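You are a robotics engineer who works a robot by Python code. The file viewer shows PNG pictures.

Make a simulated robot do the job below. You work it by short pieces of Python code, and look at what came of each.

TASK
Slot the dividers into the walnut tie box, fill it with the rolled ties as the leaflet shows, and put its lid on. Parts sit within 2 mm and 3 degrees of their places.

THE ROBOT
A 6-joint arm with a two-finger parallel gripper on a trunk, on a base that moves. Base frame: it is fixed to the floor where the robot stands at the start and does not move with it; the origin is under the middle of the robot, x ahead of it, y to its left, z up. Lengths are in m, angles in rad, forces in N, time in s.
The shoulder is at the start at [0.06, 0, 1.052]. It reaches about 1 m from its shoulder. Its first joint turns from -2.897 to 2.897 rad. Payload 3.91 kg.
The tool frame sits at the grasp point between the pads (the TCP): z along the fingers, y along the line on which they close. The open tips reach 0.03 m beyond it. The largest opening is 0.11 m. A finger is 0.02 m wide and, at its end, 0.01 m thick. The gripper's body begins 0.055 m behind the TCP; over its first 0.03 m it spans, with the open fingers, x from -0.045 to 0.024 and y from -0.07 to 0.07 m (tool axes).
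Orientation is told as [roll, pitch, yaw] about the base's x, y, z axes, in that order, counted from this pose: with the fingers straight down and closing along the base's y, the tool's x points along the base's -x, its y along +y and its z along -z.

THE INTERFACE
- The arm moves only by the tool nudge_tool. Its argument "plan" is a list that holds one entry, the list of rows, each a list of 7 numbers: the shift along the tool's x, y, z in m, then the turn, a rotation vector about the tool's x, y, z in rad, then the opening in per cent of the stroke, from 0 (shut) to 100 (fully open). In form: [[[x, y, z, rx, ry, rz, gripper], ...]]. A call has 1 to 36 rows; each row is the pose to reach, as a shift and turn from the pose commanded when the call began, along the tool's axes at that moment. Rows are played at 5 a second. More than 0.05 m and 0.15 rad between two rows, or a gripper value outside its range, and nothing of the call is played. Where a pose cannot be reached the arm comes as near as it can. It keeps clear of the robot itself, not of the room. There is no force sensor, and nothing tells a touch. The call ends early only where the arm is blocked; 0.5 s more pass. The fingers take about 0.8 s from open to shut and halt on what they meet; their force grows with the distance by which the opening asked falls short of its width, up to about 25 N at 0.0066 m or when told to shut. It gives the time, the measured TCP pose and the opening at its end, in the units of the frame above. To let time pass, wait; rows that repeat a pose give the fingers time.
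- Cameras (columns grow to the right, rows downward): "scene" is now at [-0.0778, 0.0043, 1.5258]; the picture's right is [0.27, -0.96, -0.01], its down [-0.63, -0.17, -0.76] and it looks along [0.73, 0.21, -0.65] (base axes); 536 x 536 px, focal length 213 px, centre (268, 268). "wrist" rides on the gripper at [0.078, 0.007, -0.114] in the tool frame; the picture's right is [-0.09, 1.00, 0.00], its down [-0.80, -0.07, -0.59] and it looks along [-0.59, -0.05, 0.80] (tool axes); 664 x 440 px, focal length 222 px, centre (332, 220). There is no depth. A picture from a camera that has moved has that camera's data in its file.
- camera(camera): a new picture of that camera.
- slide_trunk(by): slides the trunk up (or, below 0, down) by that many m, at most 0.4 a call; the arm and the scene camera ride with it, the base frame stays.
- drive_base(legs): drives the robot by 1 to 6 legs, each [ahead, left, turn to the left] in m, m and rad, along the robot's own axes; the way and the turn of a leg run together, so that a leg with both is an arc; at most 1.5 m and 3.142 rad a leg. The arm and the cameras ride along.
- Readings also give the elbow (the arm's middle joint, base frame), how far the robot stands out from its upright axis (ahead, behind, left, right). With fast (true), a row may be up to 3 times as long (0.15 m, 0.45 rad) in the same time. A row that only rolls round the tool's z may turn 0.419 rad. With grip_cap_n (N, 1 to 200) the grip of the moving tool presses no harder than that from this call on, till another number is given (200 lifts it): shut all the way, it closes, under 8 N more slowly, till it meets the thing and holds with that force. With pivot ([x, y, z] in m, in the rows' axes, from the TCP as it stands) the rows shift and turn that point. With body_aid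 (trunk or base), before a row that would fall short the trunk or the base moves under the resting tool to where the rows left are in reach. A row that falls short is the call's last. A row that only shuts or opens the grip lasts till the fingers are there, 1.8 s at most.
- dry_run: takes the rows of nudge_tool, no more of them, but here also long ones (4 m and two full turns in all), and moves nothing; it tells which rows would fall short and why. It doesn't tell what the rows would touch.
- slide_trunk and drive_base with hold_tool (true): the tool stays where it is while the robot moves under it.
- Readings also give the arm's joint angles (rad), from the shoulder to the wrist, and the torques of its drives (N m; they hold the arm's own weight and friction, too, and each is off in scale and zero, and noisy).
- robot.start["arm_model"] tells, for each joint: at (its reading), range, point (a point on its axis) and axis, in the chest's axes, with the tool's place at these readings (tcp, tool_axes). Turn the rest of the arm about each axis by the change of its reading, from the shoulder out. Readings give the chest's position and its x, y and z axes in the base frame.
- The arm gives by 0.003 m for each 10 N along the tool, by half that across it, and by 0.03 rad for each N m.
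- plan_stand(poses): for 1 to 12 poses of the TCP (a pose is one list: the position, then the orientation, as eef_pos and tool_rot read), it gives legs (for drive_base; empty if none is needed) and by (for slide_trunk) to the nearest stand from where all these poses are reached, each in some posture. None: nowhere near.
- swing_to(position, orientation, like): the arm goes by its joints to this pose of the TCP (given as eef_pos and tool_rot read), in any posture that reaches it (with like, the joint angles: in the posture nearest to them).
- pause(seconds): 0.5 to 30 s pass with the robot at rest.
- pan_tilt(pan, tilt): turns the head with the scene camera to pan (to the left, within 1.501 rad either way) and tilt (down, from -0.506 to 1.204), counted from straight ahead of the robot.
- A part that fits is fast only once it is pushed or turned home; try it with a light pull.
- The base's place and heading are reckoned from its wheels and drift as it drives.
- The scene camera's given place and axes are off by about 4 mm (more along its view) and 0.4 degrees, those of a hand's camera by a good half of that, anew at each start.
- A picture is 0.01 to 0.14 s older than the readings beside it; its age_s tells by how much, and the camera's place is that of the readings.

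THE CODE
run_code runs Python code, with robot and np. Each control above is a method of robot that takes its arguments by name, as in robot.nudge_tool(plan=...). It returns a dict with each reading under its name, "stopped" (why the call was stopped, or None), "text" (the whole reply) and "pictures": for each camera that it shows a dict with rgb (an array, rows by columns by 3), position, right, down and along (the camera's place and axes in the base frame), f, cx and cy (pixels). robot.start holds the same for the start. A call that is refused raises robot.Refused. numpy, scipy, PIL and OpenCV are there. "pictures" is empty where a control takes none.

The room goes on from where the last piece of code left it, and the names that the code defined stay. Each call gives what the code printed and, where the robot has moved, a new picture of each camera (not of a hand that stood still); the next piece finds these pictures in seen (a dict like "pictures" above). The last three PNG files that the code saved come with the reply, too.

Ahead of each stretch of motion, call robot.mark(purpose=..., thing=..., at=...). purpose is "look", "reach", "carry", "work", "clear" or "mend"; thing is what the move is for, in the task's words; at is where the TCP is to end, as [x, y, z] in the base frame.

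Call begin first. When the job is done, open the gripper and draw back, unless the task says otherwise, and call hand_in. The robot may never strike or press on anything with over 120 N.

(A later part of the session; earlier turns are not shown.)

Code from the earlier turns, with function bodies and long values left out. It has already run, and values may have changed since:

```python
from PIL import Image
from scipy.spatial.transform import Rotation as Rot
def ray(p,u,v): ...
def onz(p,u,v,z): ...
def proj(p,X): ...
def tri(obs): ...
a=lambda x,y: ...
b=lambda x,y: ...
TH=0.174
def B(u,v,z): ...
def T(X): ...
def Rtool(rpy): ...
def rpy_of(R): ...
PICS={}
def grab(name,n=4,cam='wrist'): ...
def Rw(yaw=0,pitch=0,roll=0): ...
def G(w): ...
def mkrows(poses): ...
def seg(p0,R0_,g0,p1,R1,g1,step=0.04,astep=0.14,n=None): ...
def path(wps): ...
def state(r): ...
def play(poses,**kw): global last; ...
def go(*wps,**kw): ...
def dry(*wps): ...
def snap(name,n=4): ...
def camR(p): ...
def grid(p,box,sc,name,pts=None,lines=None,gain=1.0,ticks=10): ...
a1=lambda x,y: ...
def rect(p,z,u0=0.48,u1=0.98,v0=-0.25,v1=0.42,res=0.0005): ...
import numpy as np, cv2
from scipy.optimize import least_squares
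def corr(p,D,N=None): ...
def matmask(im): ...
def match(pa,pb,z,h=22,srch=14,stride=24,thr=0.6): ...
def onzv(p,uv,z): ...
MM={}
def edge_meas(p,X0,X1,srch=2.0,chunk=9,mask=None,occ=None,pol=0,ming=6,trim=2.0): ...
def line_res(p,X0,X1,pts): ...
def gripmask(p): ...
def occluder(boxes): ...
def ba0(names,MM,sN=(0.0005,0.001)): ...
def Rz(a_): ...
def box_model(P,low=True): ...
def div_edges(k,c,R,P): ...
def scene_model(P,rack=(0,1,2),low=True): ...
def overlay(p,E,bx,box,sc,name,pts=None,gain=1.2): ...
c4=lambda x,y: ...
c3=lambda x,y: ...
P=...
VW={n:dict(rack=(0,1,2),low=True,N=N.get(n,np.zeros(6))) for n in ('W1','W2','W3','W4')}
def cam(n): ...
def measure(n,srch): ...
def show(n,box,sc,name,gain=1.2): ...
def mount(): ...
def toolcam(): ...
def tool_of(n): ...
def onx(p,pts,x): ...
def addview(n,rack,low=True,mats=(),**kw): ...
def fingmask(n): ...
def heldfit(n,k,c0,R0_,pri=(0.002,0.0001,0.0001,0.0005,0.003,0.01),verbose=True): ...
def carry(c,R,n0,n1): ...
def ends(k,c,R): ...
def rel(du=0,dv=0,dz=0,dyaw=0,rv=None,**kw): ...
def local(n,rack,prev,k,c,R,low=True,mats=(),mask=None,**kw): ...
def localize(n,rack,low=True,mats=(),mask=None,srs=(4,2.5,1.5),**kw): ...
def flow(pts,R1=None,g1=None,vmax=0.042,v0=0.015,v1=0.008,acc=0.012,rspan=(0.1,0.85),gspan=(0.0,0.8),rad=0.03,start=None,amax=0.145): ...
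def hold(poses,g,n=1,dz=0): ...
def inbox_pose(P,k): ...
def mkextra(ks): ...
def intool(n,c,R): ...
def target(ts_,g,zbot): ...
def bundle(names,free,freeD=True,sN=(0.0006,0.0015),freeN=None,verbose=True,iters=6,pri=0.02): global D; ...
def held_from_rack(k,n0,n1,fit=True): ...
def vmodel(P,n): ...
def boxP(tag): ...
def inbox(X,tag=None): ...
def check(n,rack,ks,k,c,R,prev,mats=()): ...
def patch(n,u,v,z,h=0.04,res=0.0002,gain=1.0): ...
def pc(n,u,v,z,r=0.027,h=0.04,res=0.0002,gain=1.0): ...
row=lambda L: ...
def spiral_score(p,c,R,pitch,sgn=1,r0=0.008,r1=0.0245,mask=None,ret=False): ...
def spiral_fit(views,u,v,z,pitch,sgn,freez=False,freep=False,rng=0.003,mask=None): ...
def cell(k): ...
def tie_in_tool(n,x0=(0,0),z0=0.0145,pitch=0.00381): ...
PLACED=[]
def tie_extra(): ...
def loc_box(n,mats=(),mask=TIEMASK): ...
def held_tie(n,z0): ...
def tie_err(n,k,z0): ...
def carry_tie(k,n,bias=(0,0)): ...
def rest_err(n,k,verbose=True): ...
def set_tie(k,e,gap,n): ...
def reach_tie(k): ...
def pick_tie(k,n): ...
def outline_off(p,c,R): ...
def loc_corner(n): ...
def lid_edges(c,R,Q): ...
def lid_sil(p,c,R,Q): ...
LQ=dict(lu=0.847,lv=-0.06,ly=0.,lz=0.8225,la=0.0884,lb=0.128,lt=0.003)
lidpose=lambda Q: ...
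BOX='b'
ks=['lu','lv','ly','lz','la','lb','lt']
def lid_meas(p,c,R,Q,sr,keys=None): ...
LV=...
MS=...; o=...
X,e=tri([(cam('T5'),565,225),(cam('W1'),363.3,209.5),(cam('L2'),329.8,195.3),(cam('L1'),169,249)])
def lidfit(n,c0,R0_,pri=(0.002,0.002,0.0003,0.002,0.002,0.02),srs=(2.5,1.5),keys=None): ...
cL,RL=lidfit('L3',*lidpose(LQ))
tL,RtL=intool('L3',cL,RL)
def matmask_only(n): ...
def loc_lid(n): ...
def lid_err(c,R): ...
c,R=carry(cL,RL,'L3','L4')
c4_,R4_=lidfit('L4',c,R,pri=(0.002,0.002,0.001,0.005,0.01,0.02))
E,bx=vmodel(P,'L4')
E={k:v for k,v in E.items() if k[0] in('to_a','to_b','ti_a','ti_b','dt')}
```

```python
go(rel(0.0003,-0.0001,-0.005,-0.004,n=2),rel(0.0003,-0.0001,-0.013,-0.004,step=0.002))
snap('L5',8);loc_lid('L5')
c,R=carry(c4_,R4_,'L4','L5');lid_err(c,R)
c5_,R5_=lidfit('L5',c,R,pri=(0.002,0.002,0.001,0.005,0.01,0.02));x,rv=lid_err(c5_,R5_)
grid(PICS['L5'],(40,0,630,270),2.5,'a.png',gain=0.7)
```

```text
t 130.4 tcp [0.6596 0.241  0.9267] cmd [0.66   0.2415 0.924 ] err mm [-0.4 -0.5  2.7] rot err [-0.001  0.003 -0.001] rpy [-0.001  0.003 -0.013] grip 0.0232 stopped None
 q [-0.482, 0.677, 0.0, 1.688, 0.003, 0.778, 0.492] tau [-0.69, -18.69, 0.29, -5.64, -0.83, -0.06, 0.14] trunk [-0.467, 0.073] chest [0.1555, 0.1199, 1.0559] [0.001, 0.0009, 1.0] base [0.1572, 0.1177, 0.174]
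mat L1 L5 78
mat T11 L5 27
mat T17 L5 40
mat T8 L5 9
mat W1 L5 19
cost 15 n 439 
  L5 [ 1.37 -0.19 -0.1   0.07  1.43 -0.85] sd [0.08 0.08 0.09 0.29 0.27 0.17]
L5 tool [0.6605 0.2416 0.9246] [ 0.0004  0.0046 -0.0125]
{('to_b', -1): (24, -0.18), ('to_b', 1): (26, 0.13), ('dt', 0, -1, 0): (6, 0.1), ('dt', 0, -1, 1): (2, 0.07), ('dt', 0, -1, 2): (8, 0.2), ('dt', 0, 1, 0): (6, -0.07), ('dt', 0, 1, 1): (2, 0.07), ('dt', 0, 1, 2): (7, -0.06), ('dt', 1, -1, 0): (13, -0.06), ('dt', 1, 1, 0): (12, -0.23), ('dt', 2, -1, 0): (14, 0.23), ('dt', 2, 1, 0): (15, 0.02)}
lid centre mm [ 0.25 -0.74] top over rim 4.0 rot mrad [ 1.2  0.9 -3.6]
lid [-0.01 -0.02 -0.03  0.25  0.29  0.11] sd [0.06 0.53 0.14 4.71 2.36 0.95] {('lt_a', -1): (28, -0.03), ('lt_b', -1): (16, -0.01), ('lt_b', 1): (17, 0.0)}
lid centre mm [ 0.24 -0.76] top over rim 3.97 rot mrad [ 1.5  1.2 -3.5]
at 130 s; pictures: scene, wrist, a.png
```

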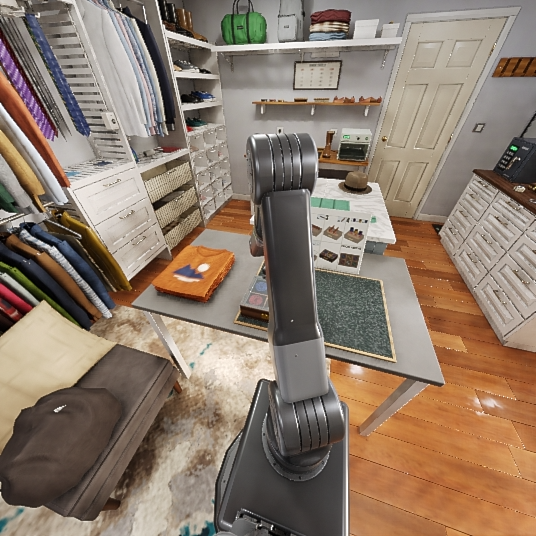

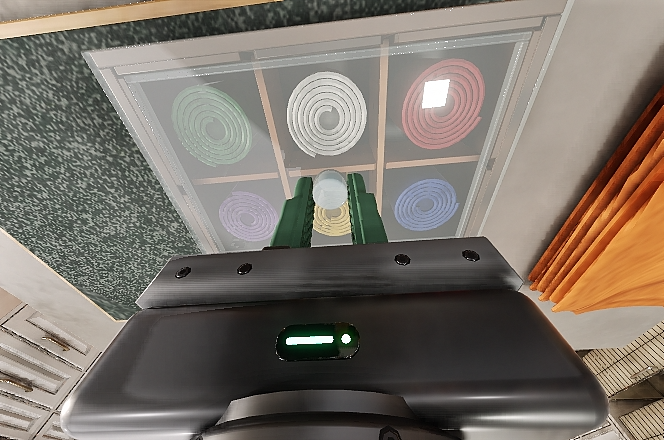

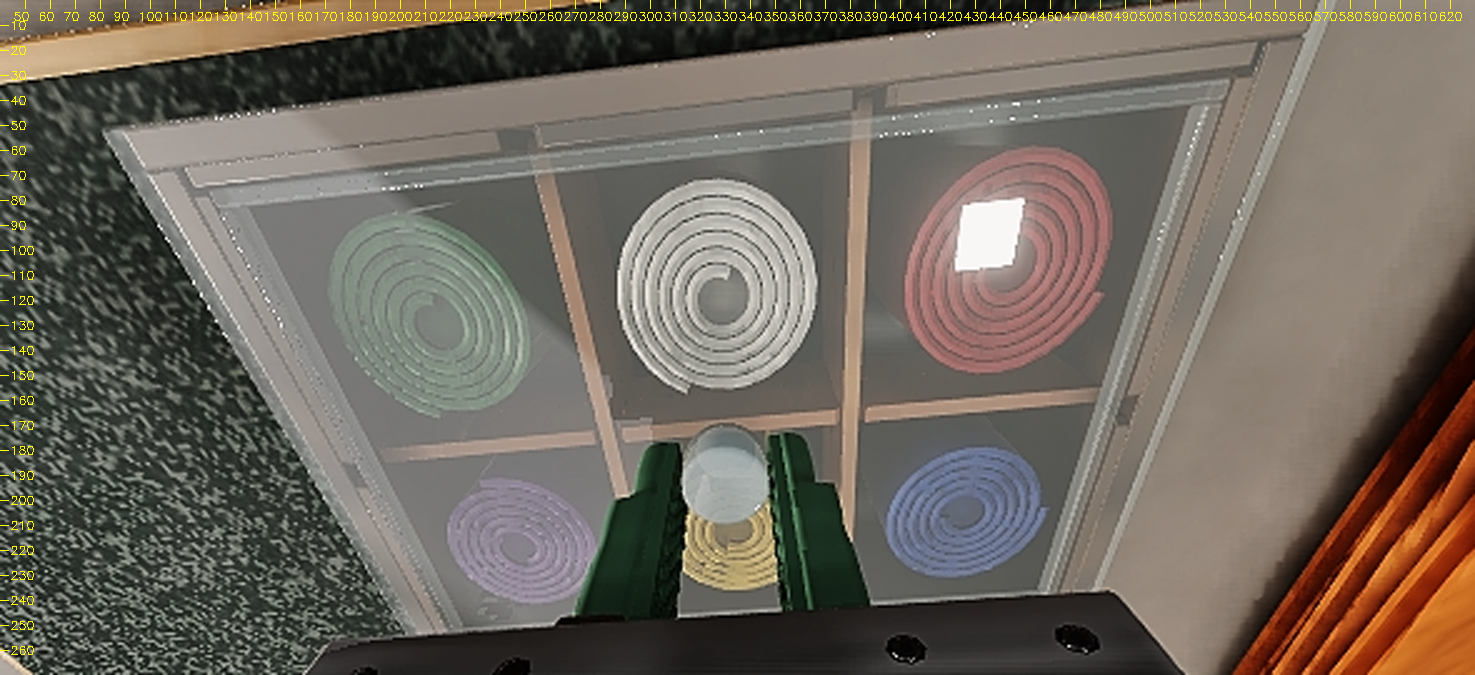

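```python
robot.mark(purpose="work",thing="lid",at=B(0.66,0.242,0.9235).tolist())
play(hold(path([rel(0,0.0005,-0.001,0.001,n=1),rel(0,0.0005,-0.0055,0.001,n=3)]),0,1))
snap('L6',8);loc_lid('L6')
c,R=carry(c5_,R5_,'L5','L6');lid_err(c,R)
c6_,R6_=lidfit('L6',c,R,pri=(0.002,0.002,0.002,0.005,0.01,0.02));x,rv=lid_err(c6_,R6_)
grid(PICS['L6'],(60,20,200,130),9,'a.png',gain=0.7);grid(PICS['L6'],(470,0,600,110),9,'b.png',gain=0.7)
```

```text
t 132.5 tcp [0.6594 0.241  0.9241] cmd [0.66   0.242  0.9185] err mm [-0.6 -1.   5.6] rot err [-0.001  0.003 -0.002] rpy [-0.001  0.003 -0.013] grip 0.0232 stopped None
 q [-0.485, 0.682, 0.0, 1.688, 0.002, 0.775, 0.494] tau [-1.1, -13.94, 0.75, -3.24, 0.01, -0.02, 0.0] trunk [-0.467, 0.073] chest [0.1554, 0.1208, 1.0574] [0.0004, 0.0005, 1.0] base [0.1572, 0.1177, 0.174]
mat L1 L6 69
mat T11 L6 24
mat T17 L6 38
mat T8 L6 8
mat W1 L6 17
cost 14 n 408 
  L6 [ 0.37  0.4  -1.2   2.86  2.23  0.5 ] sd [0.08 0.08 0.09 0.31 0.28 0.17]
L6 tool [0.66   0.2424 0.9235] [ 0.0002  0.0045 -0.0129]
{('to_b', -1): (24, -0.15), ('to_b', 1): (26, 0.12), ('dt', 0, -1, 0): (6, -0.08), ('dt', 0, -1, 1): (2, -0.02), ('dt', 0, -1, 2): (8, 0.18), ('dt', 0, 1, 0): (6, -0.27), ('dt', 0, 1, 1): (2, -0.06), ('dt', 0, 1, 2): (7, 0.0), ('dt', 1, -1, 0): (13, 0.05), ('dt', 1, 1, 0): (12, -0.22), ('dt', 2, -1, 0): (13, 0.23), ('dt', 2, 1, 0): (15, 0.07)}
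lid centre mm [-0.34 -0.02] top over rim 2.81 rot mrad [ 1.3  1.2 -3.9]
lid [-0.    0.17  0.41  0.37 -1.24  2.42] sd [0.06 0.53 0.14 4.71 2.36 0.96] {('lt_a', -1): (28, -0.03), ('lt_b', -1): (16, 0.01), ('lt_b', 1): (17, 0.0)}
lid centre mm [-0.34  0.15] top over rim 3.23 rot mrad [ 1.6 -0.1 -1.5]
at 133 s; pictures: scene, wrist, a.png, b.png
```

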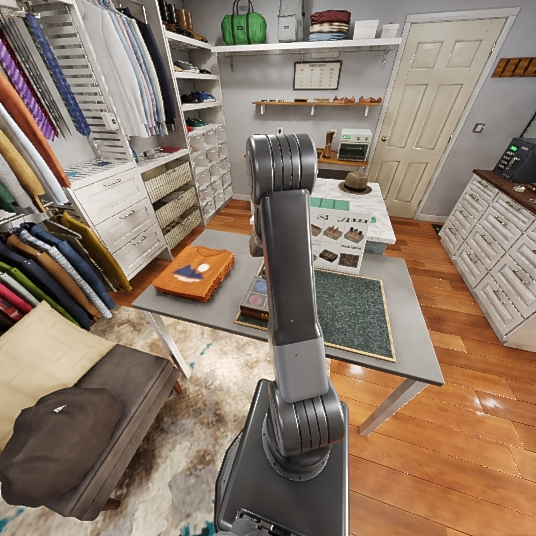

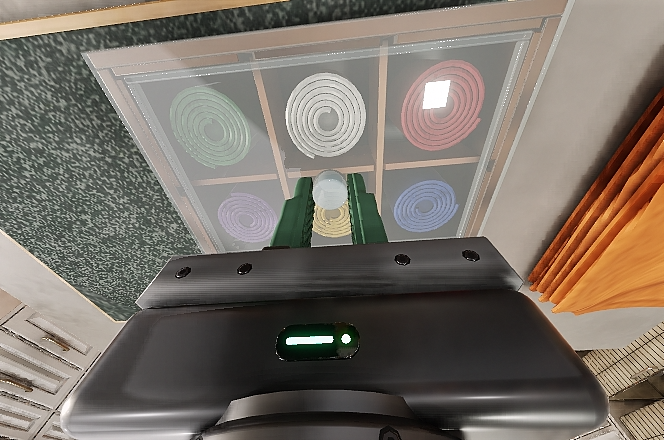

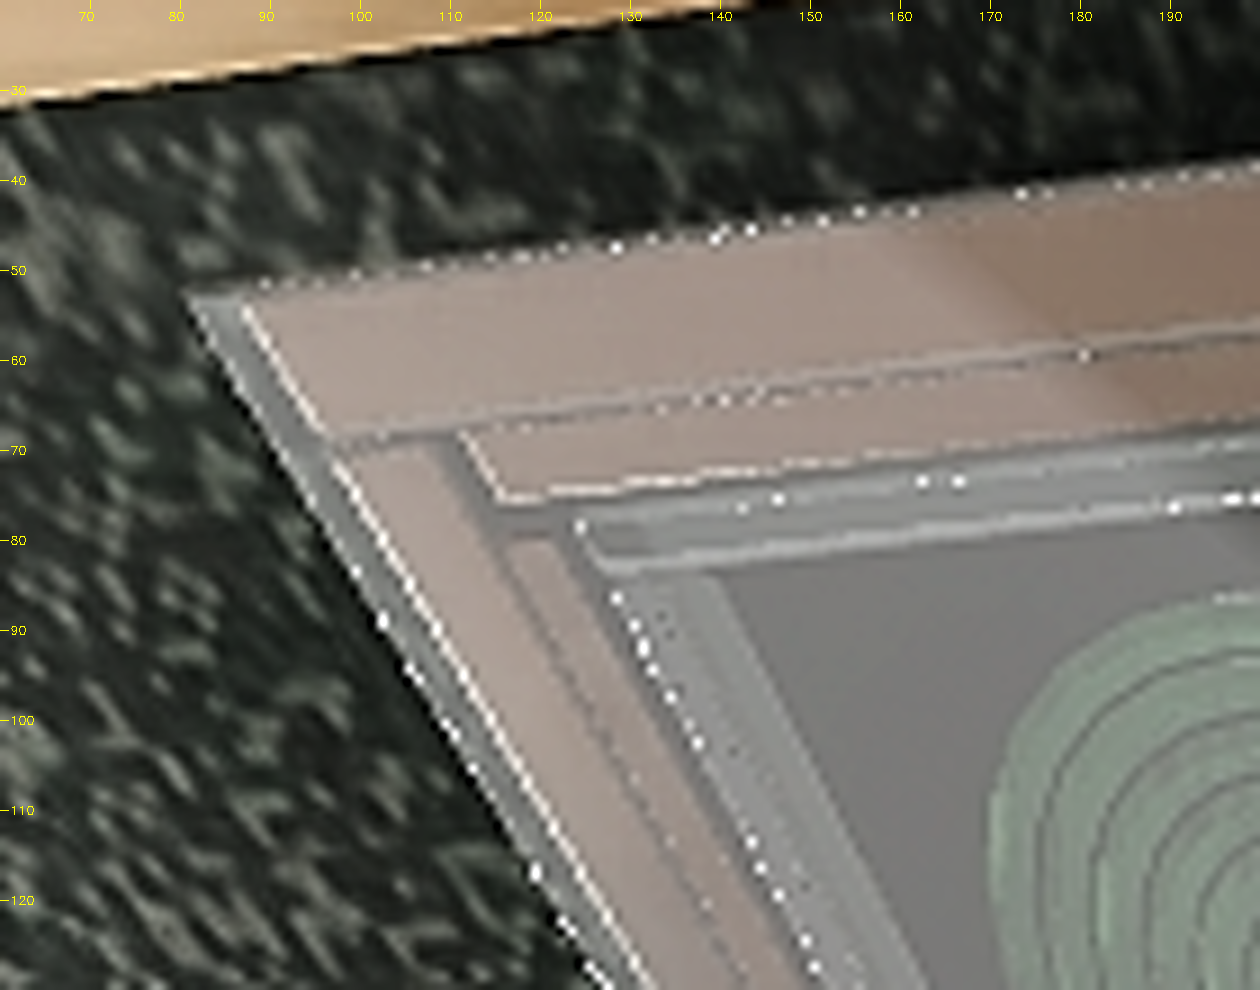

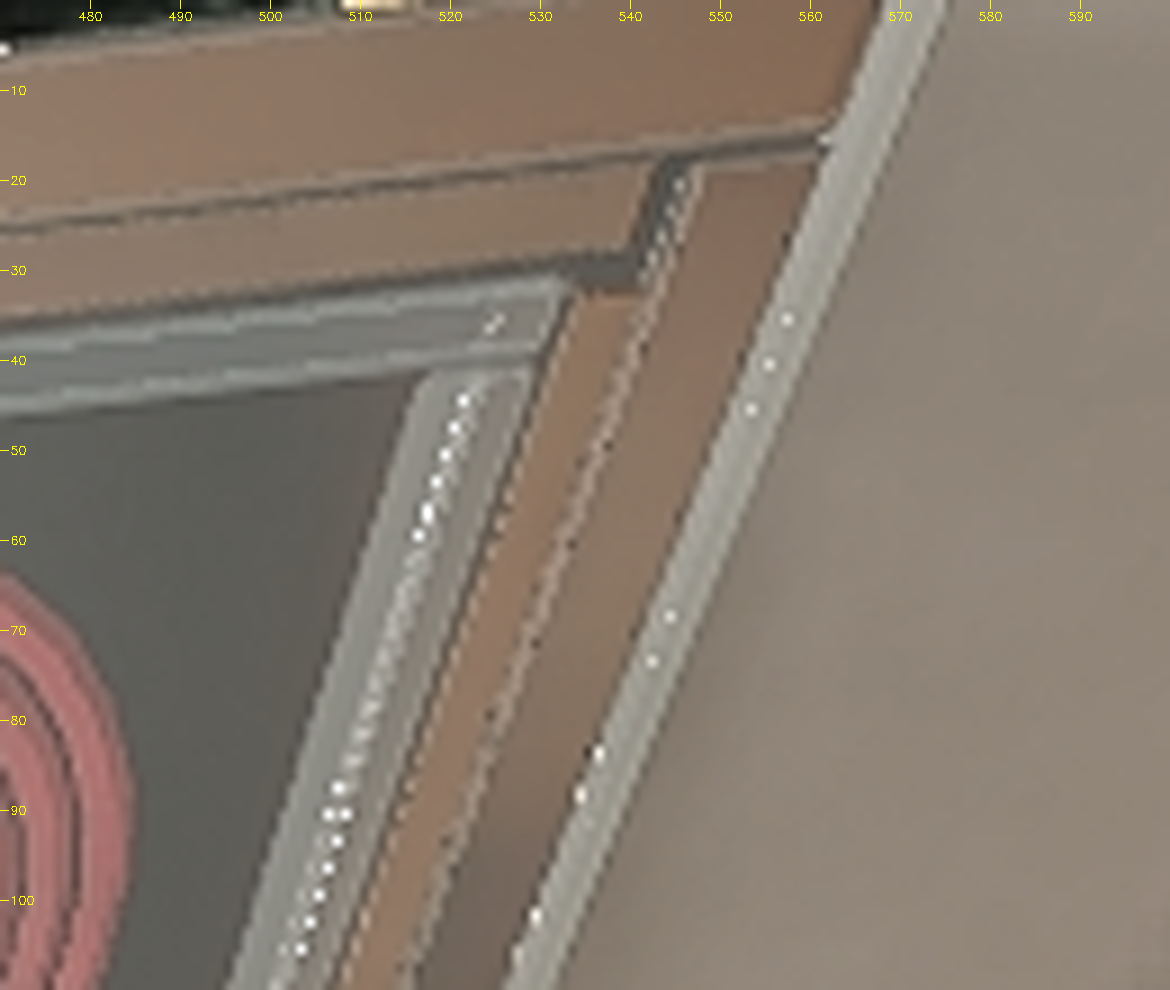

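```python
robot.mark(purpose="clear",thing="lid",at=B(0.66,0.242,1.05).tolist())
ps=hold(path([rel(0,0,0.0045,n=1)]),G(0.05),1)
ps+=flow([(0.66,0.242,1.05)],g1=100.,gspan=(0.2,0.9),v0=0.008,start=ps[-1])
play(ps,grip_cap_n=200)
snap('L7',8)
for key in [k for k in MM if k[1]=='L7']: del MM[key]
addview('L7',(),True,mats=('L1','T11','T17','T8','W1','W3','L5'),mask=[],extra=tie_extra(),box=BOX,skip=('fl_a','fl_b','db','dv','ds','bo_a','bo_b','vo','gv_a','gv_b','to_a','to_b','ti_a','ti_b','de','dc'))
for k,m in list(MM.items()):
    if k[1]=='L7' and len(m):MM[k]=m[~((m[:,5]>0.55)&(m[:,5]<0.80)&(m[:,6]>0.06)&(m[:,6]<0.42))]
VW['L7']['M']={};bundle(['L7'],[],freeD=False,verbose=False,sN=(0.003,0.006))
for sr in(2,1.5):measure('L7',sr);bundle(['L7'],[],freeD=False,verbose=sr<2,sN=(0.003,0.006))
c7_,R7_=lidfit('L7',c6_,R6_,pri=(0.002,0.002,0.002,0.005,0.01,0.02),srs=(1.5,1.2));lid_err(c7_,R7_)
for k in PLACED:rest_err('L7',k)
Image.fromarray(patch('L7',0.6577,0.2416,0.8765,h=0.15,res=0.00025)).save('a.png')
```

```text
t 135.0 tcp [0.6609 0.2421 1.0514] cmd [0.66  0.242 1.05 ] err mm [0.9 0.1 1.4] rot err [-0.    -0.001 -0.002] rpy [ 0.    -0.001 -0.013] grip 0.1101 stopped None
 q [-0.487, 0.464, 0.0, 1.576, 0.0, 1.1, 0.497] tau [-0.84, -15.76, 0.6, -6.77, -0.94, -0.02, 0.07] trunk [-0.467, 0.073] chest [0.1556, 0.121, 1.0571] [0.0007, 0.0007, 1.0] base [0.1571, 0.1177, 0.174]
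mat L1 L7 120
mat T11 L7 68
mat T17 L7 75
mat T8 L7 43
mat W1 L7 40
mat W3 L7 11
mat L5 L7 77
cost 29 n 932 
  L7 [ 1.5   0.37 -0.38 -0.76  1.39  0.54] sd [0.07 0.11 0.05 0.24 0.15 0.12]
lid [ 0.08  0.19 -0.36 -1.15 -2.1  -0.3 ] sd [0.11 0.27 0.23 4.08 3.71 1.39] {('lt_a', -1): (17, -0.02), ('lt_b', -1): (9, -0.04), ('lt_a', 1): (10, 0.01), ('lt_b', 1): (10, 0.03)}
lid centre mm [-0.26  0.34] top over rim 2.87 rot mrad [ 0.5 -2.2 -1.8]
L7 blue score 0.035 spiral err [-0.06  0.8 ] outline err [-0.06  0.8 ] mid [-0.06  0.8 ]
L7 yellow score 0.039 spiral err [-0.6  -0.82] outline err [-0.6  -0.82] mid [-0.6  -0.82]
L7 purple score 0.015 spiral err [-0.87 -1.31] outline err [-0.87 -1.31] mid [-0.87 -1.31]
L7 green score 0.031 spiral err [ 0.02 -0.91] outline err [ 0.02 -0.91] mid [ 0.02 -0.91]
L7 white score 0.051 spiral err [0.27 1.49] outline err [0.27 1.49] mid [0.27 1.49]
L7 red score 0.031 spiral err [-0.    0.31] outline err [-0.    0.31] mid [-0.    0.31]
at 135 s; pictures: scene, wrist, a.png
```

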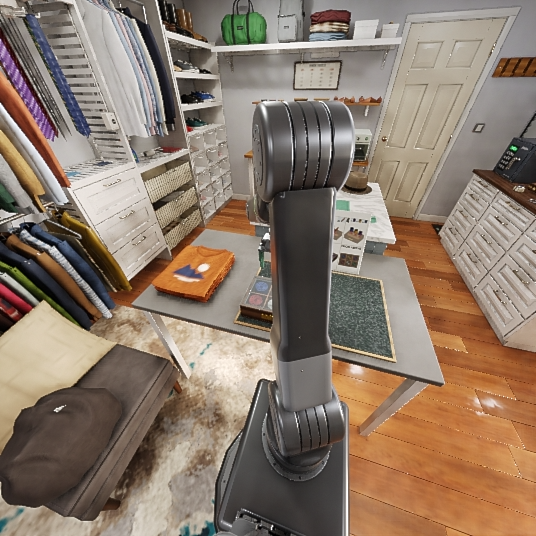

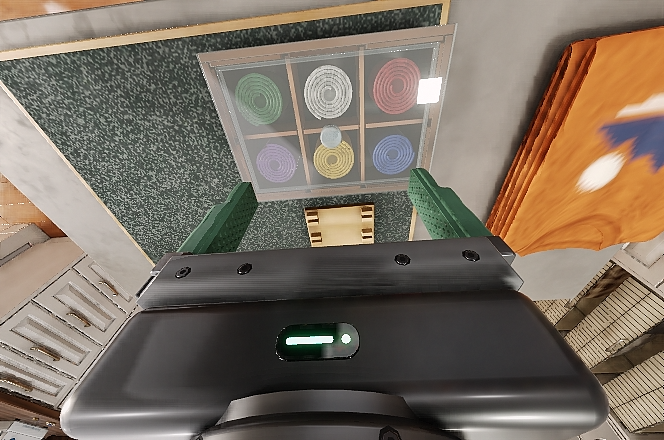

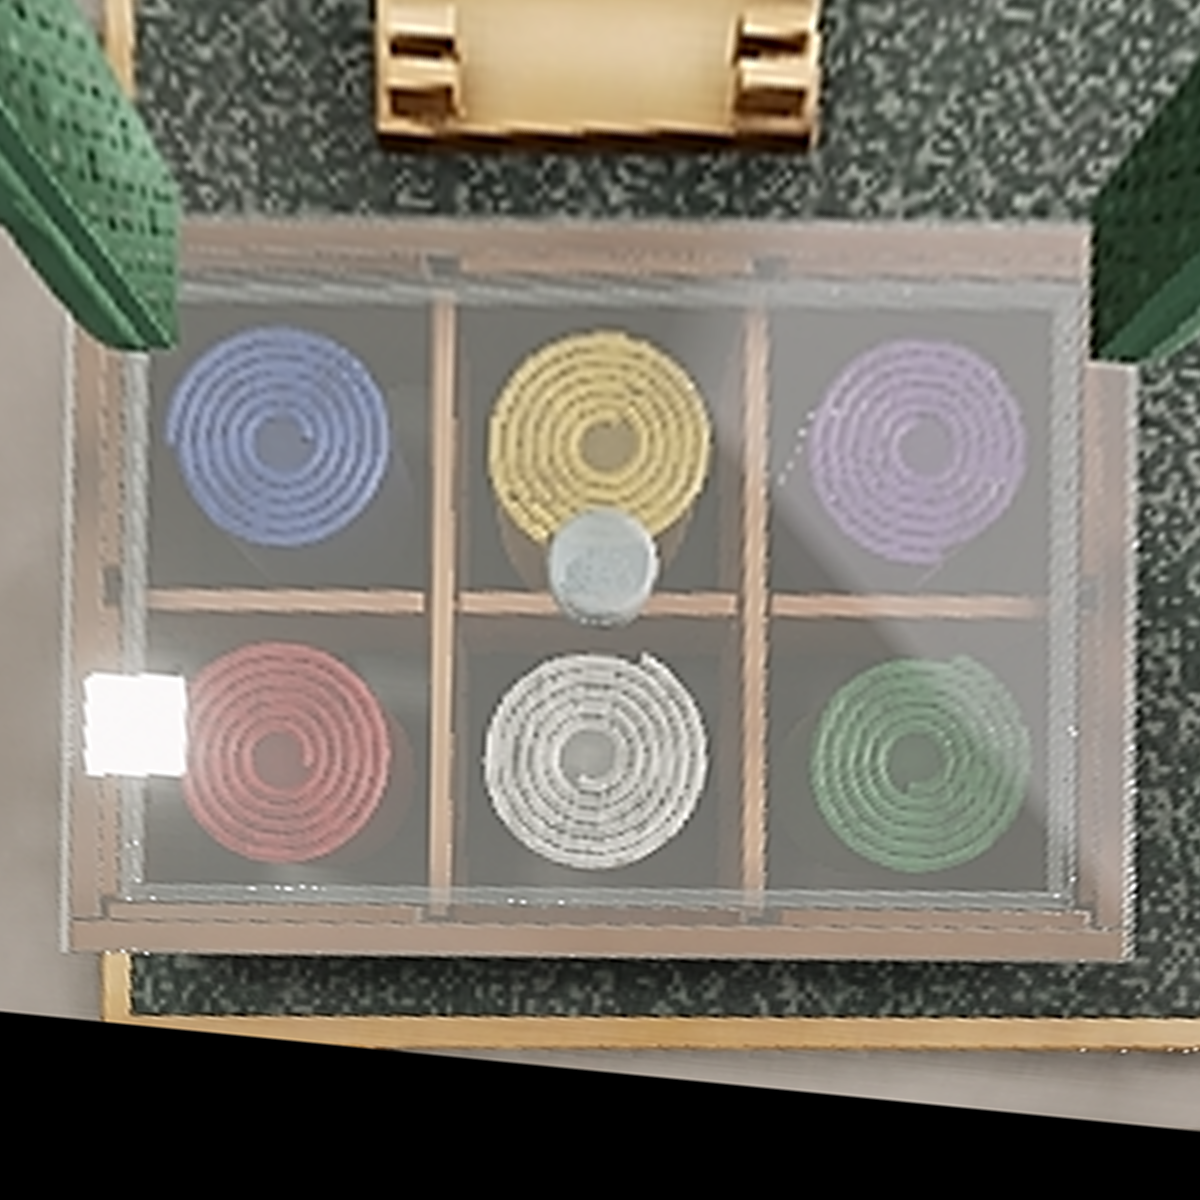

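Request:
hand_in()

```text
Handed in.
```

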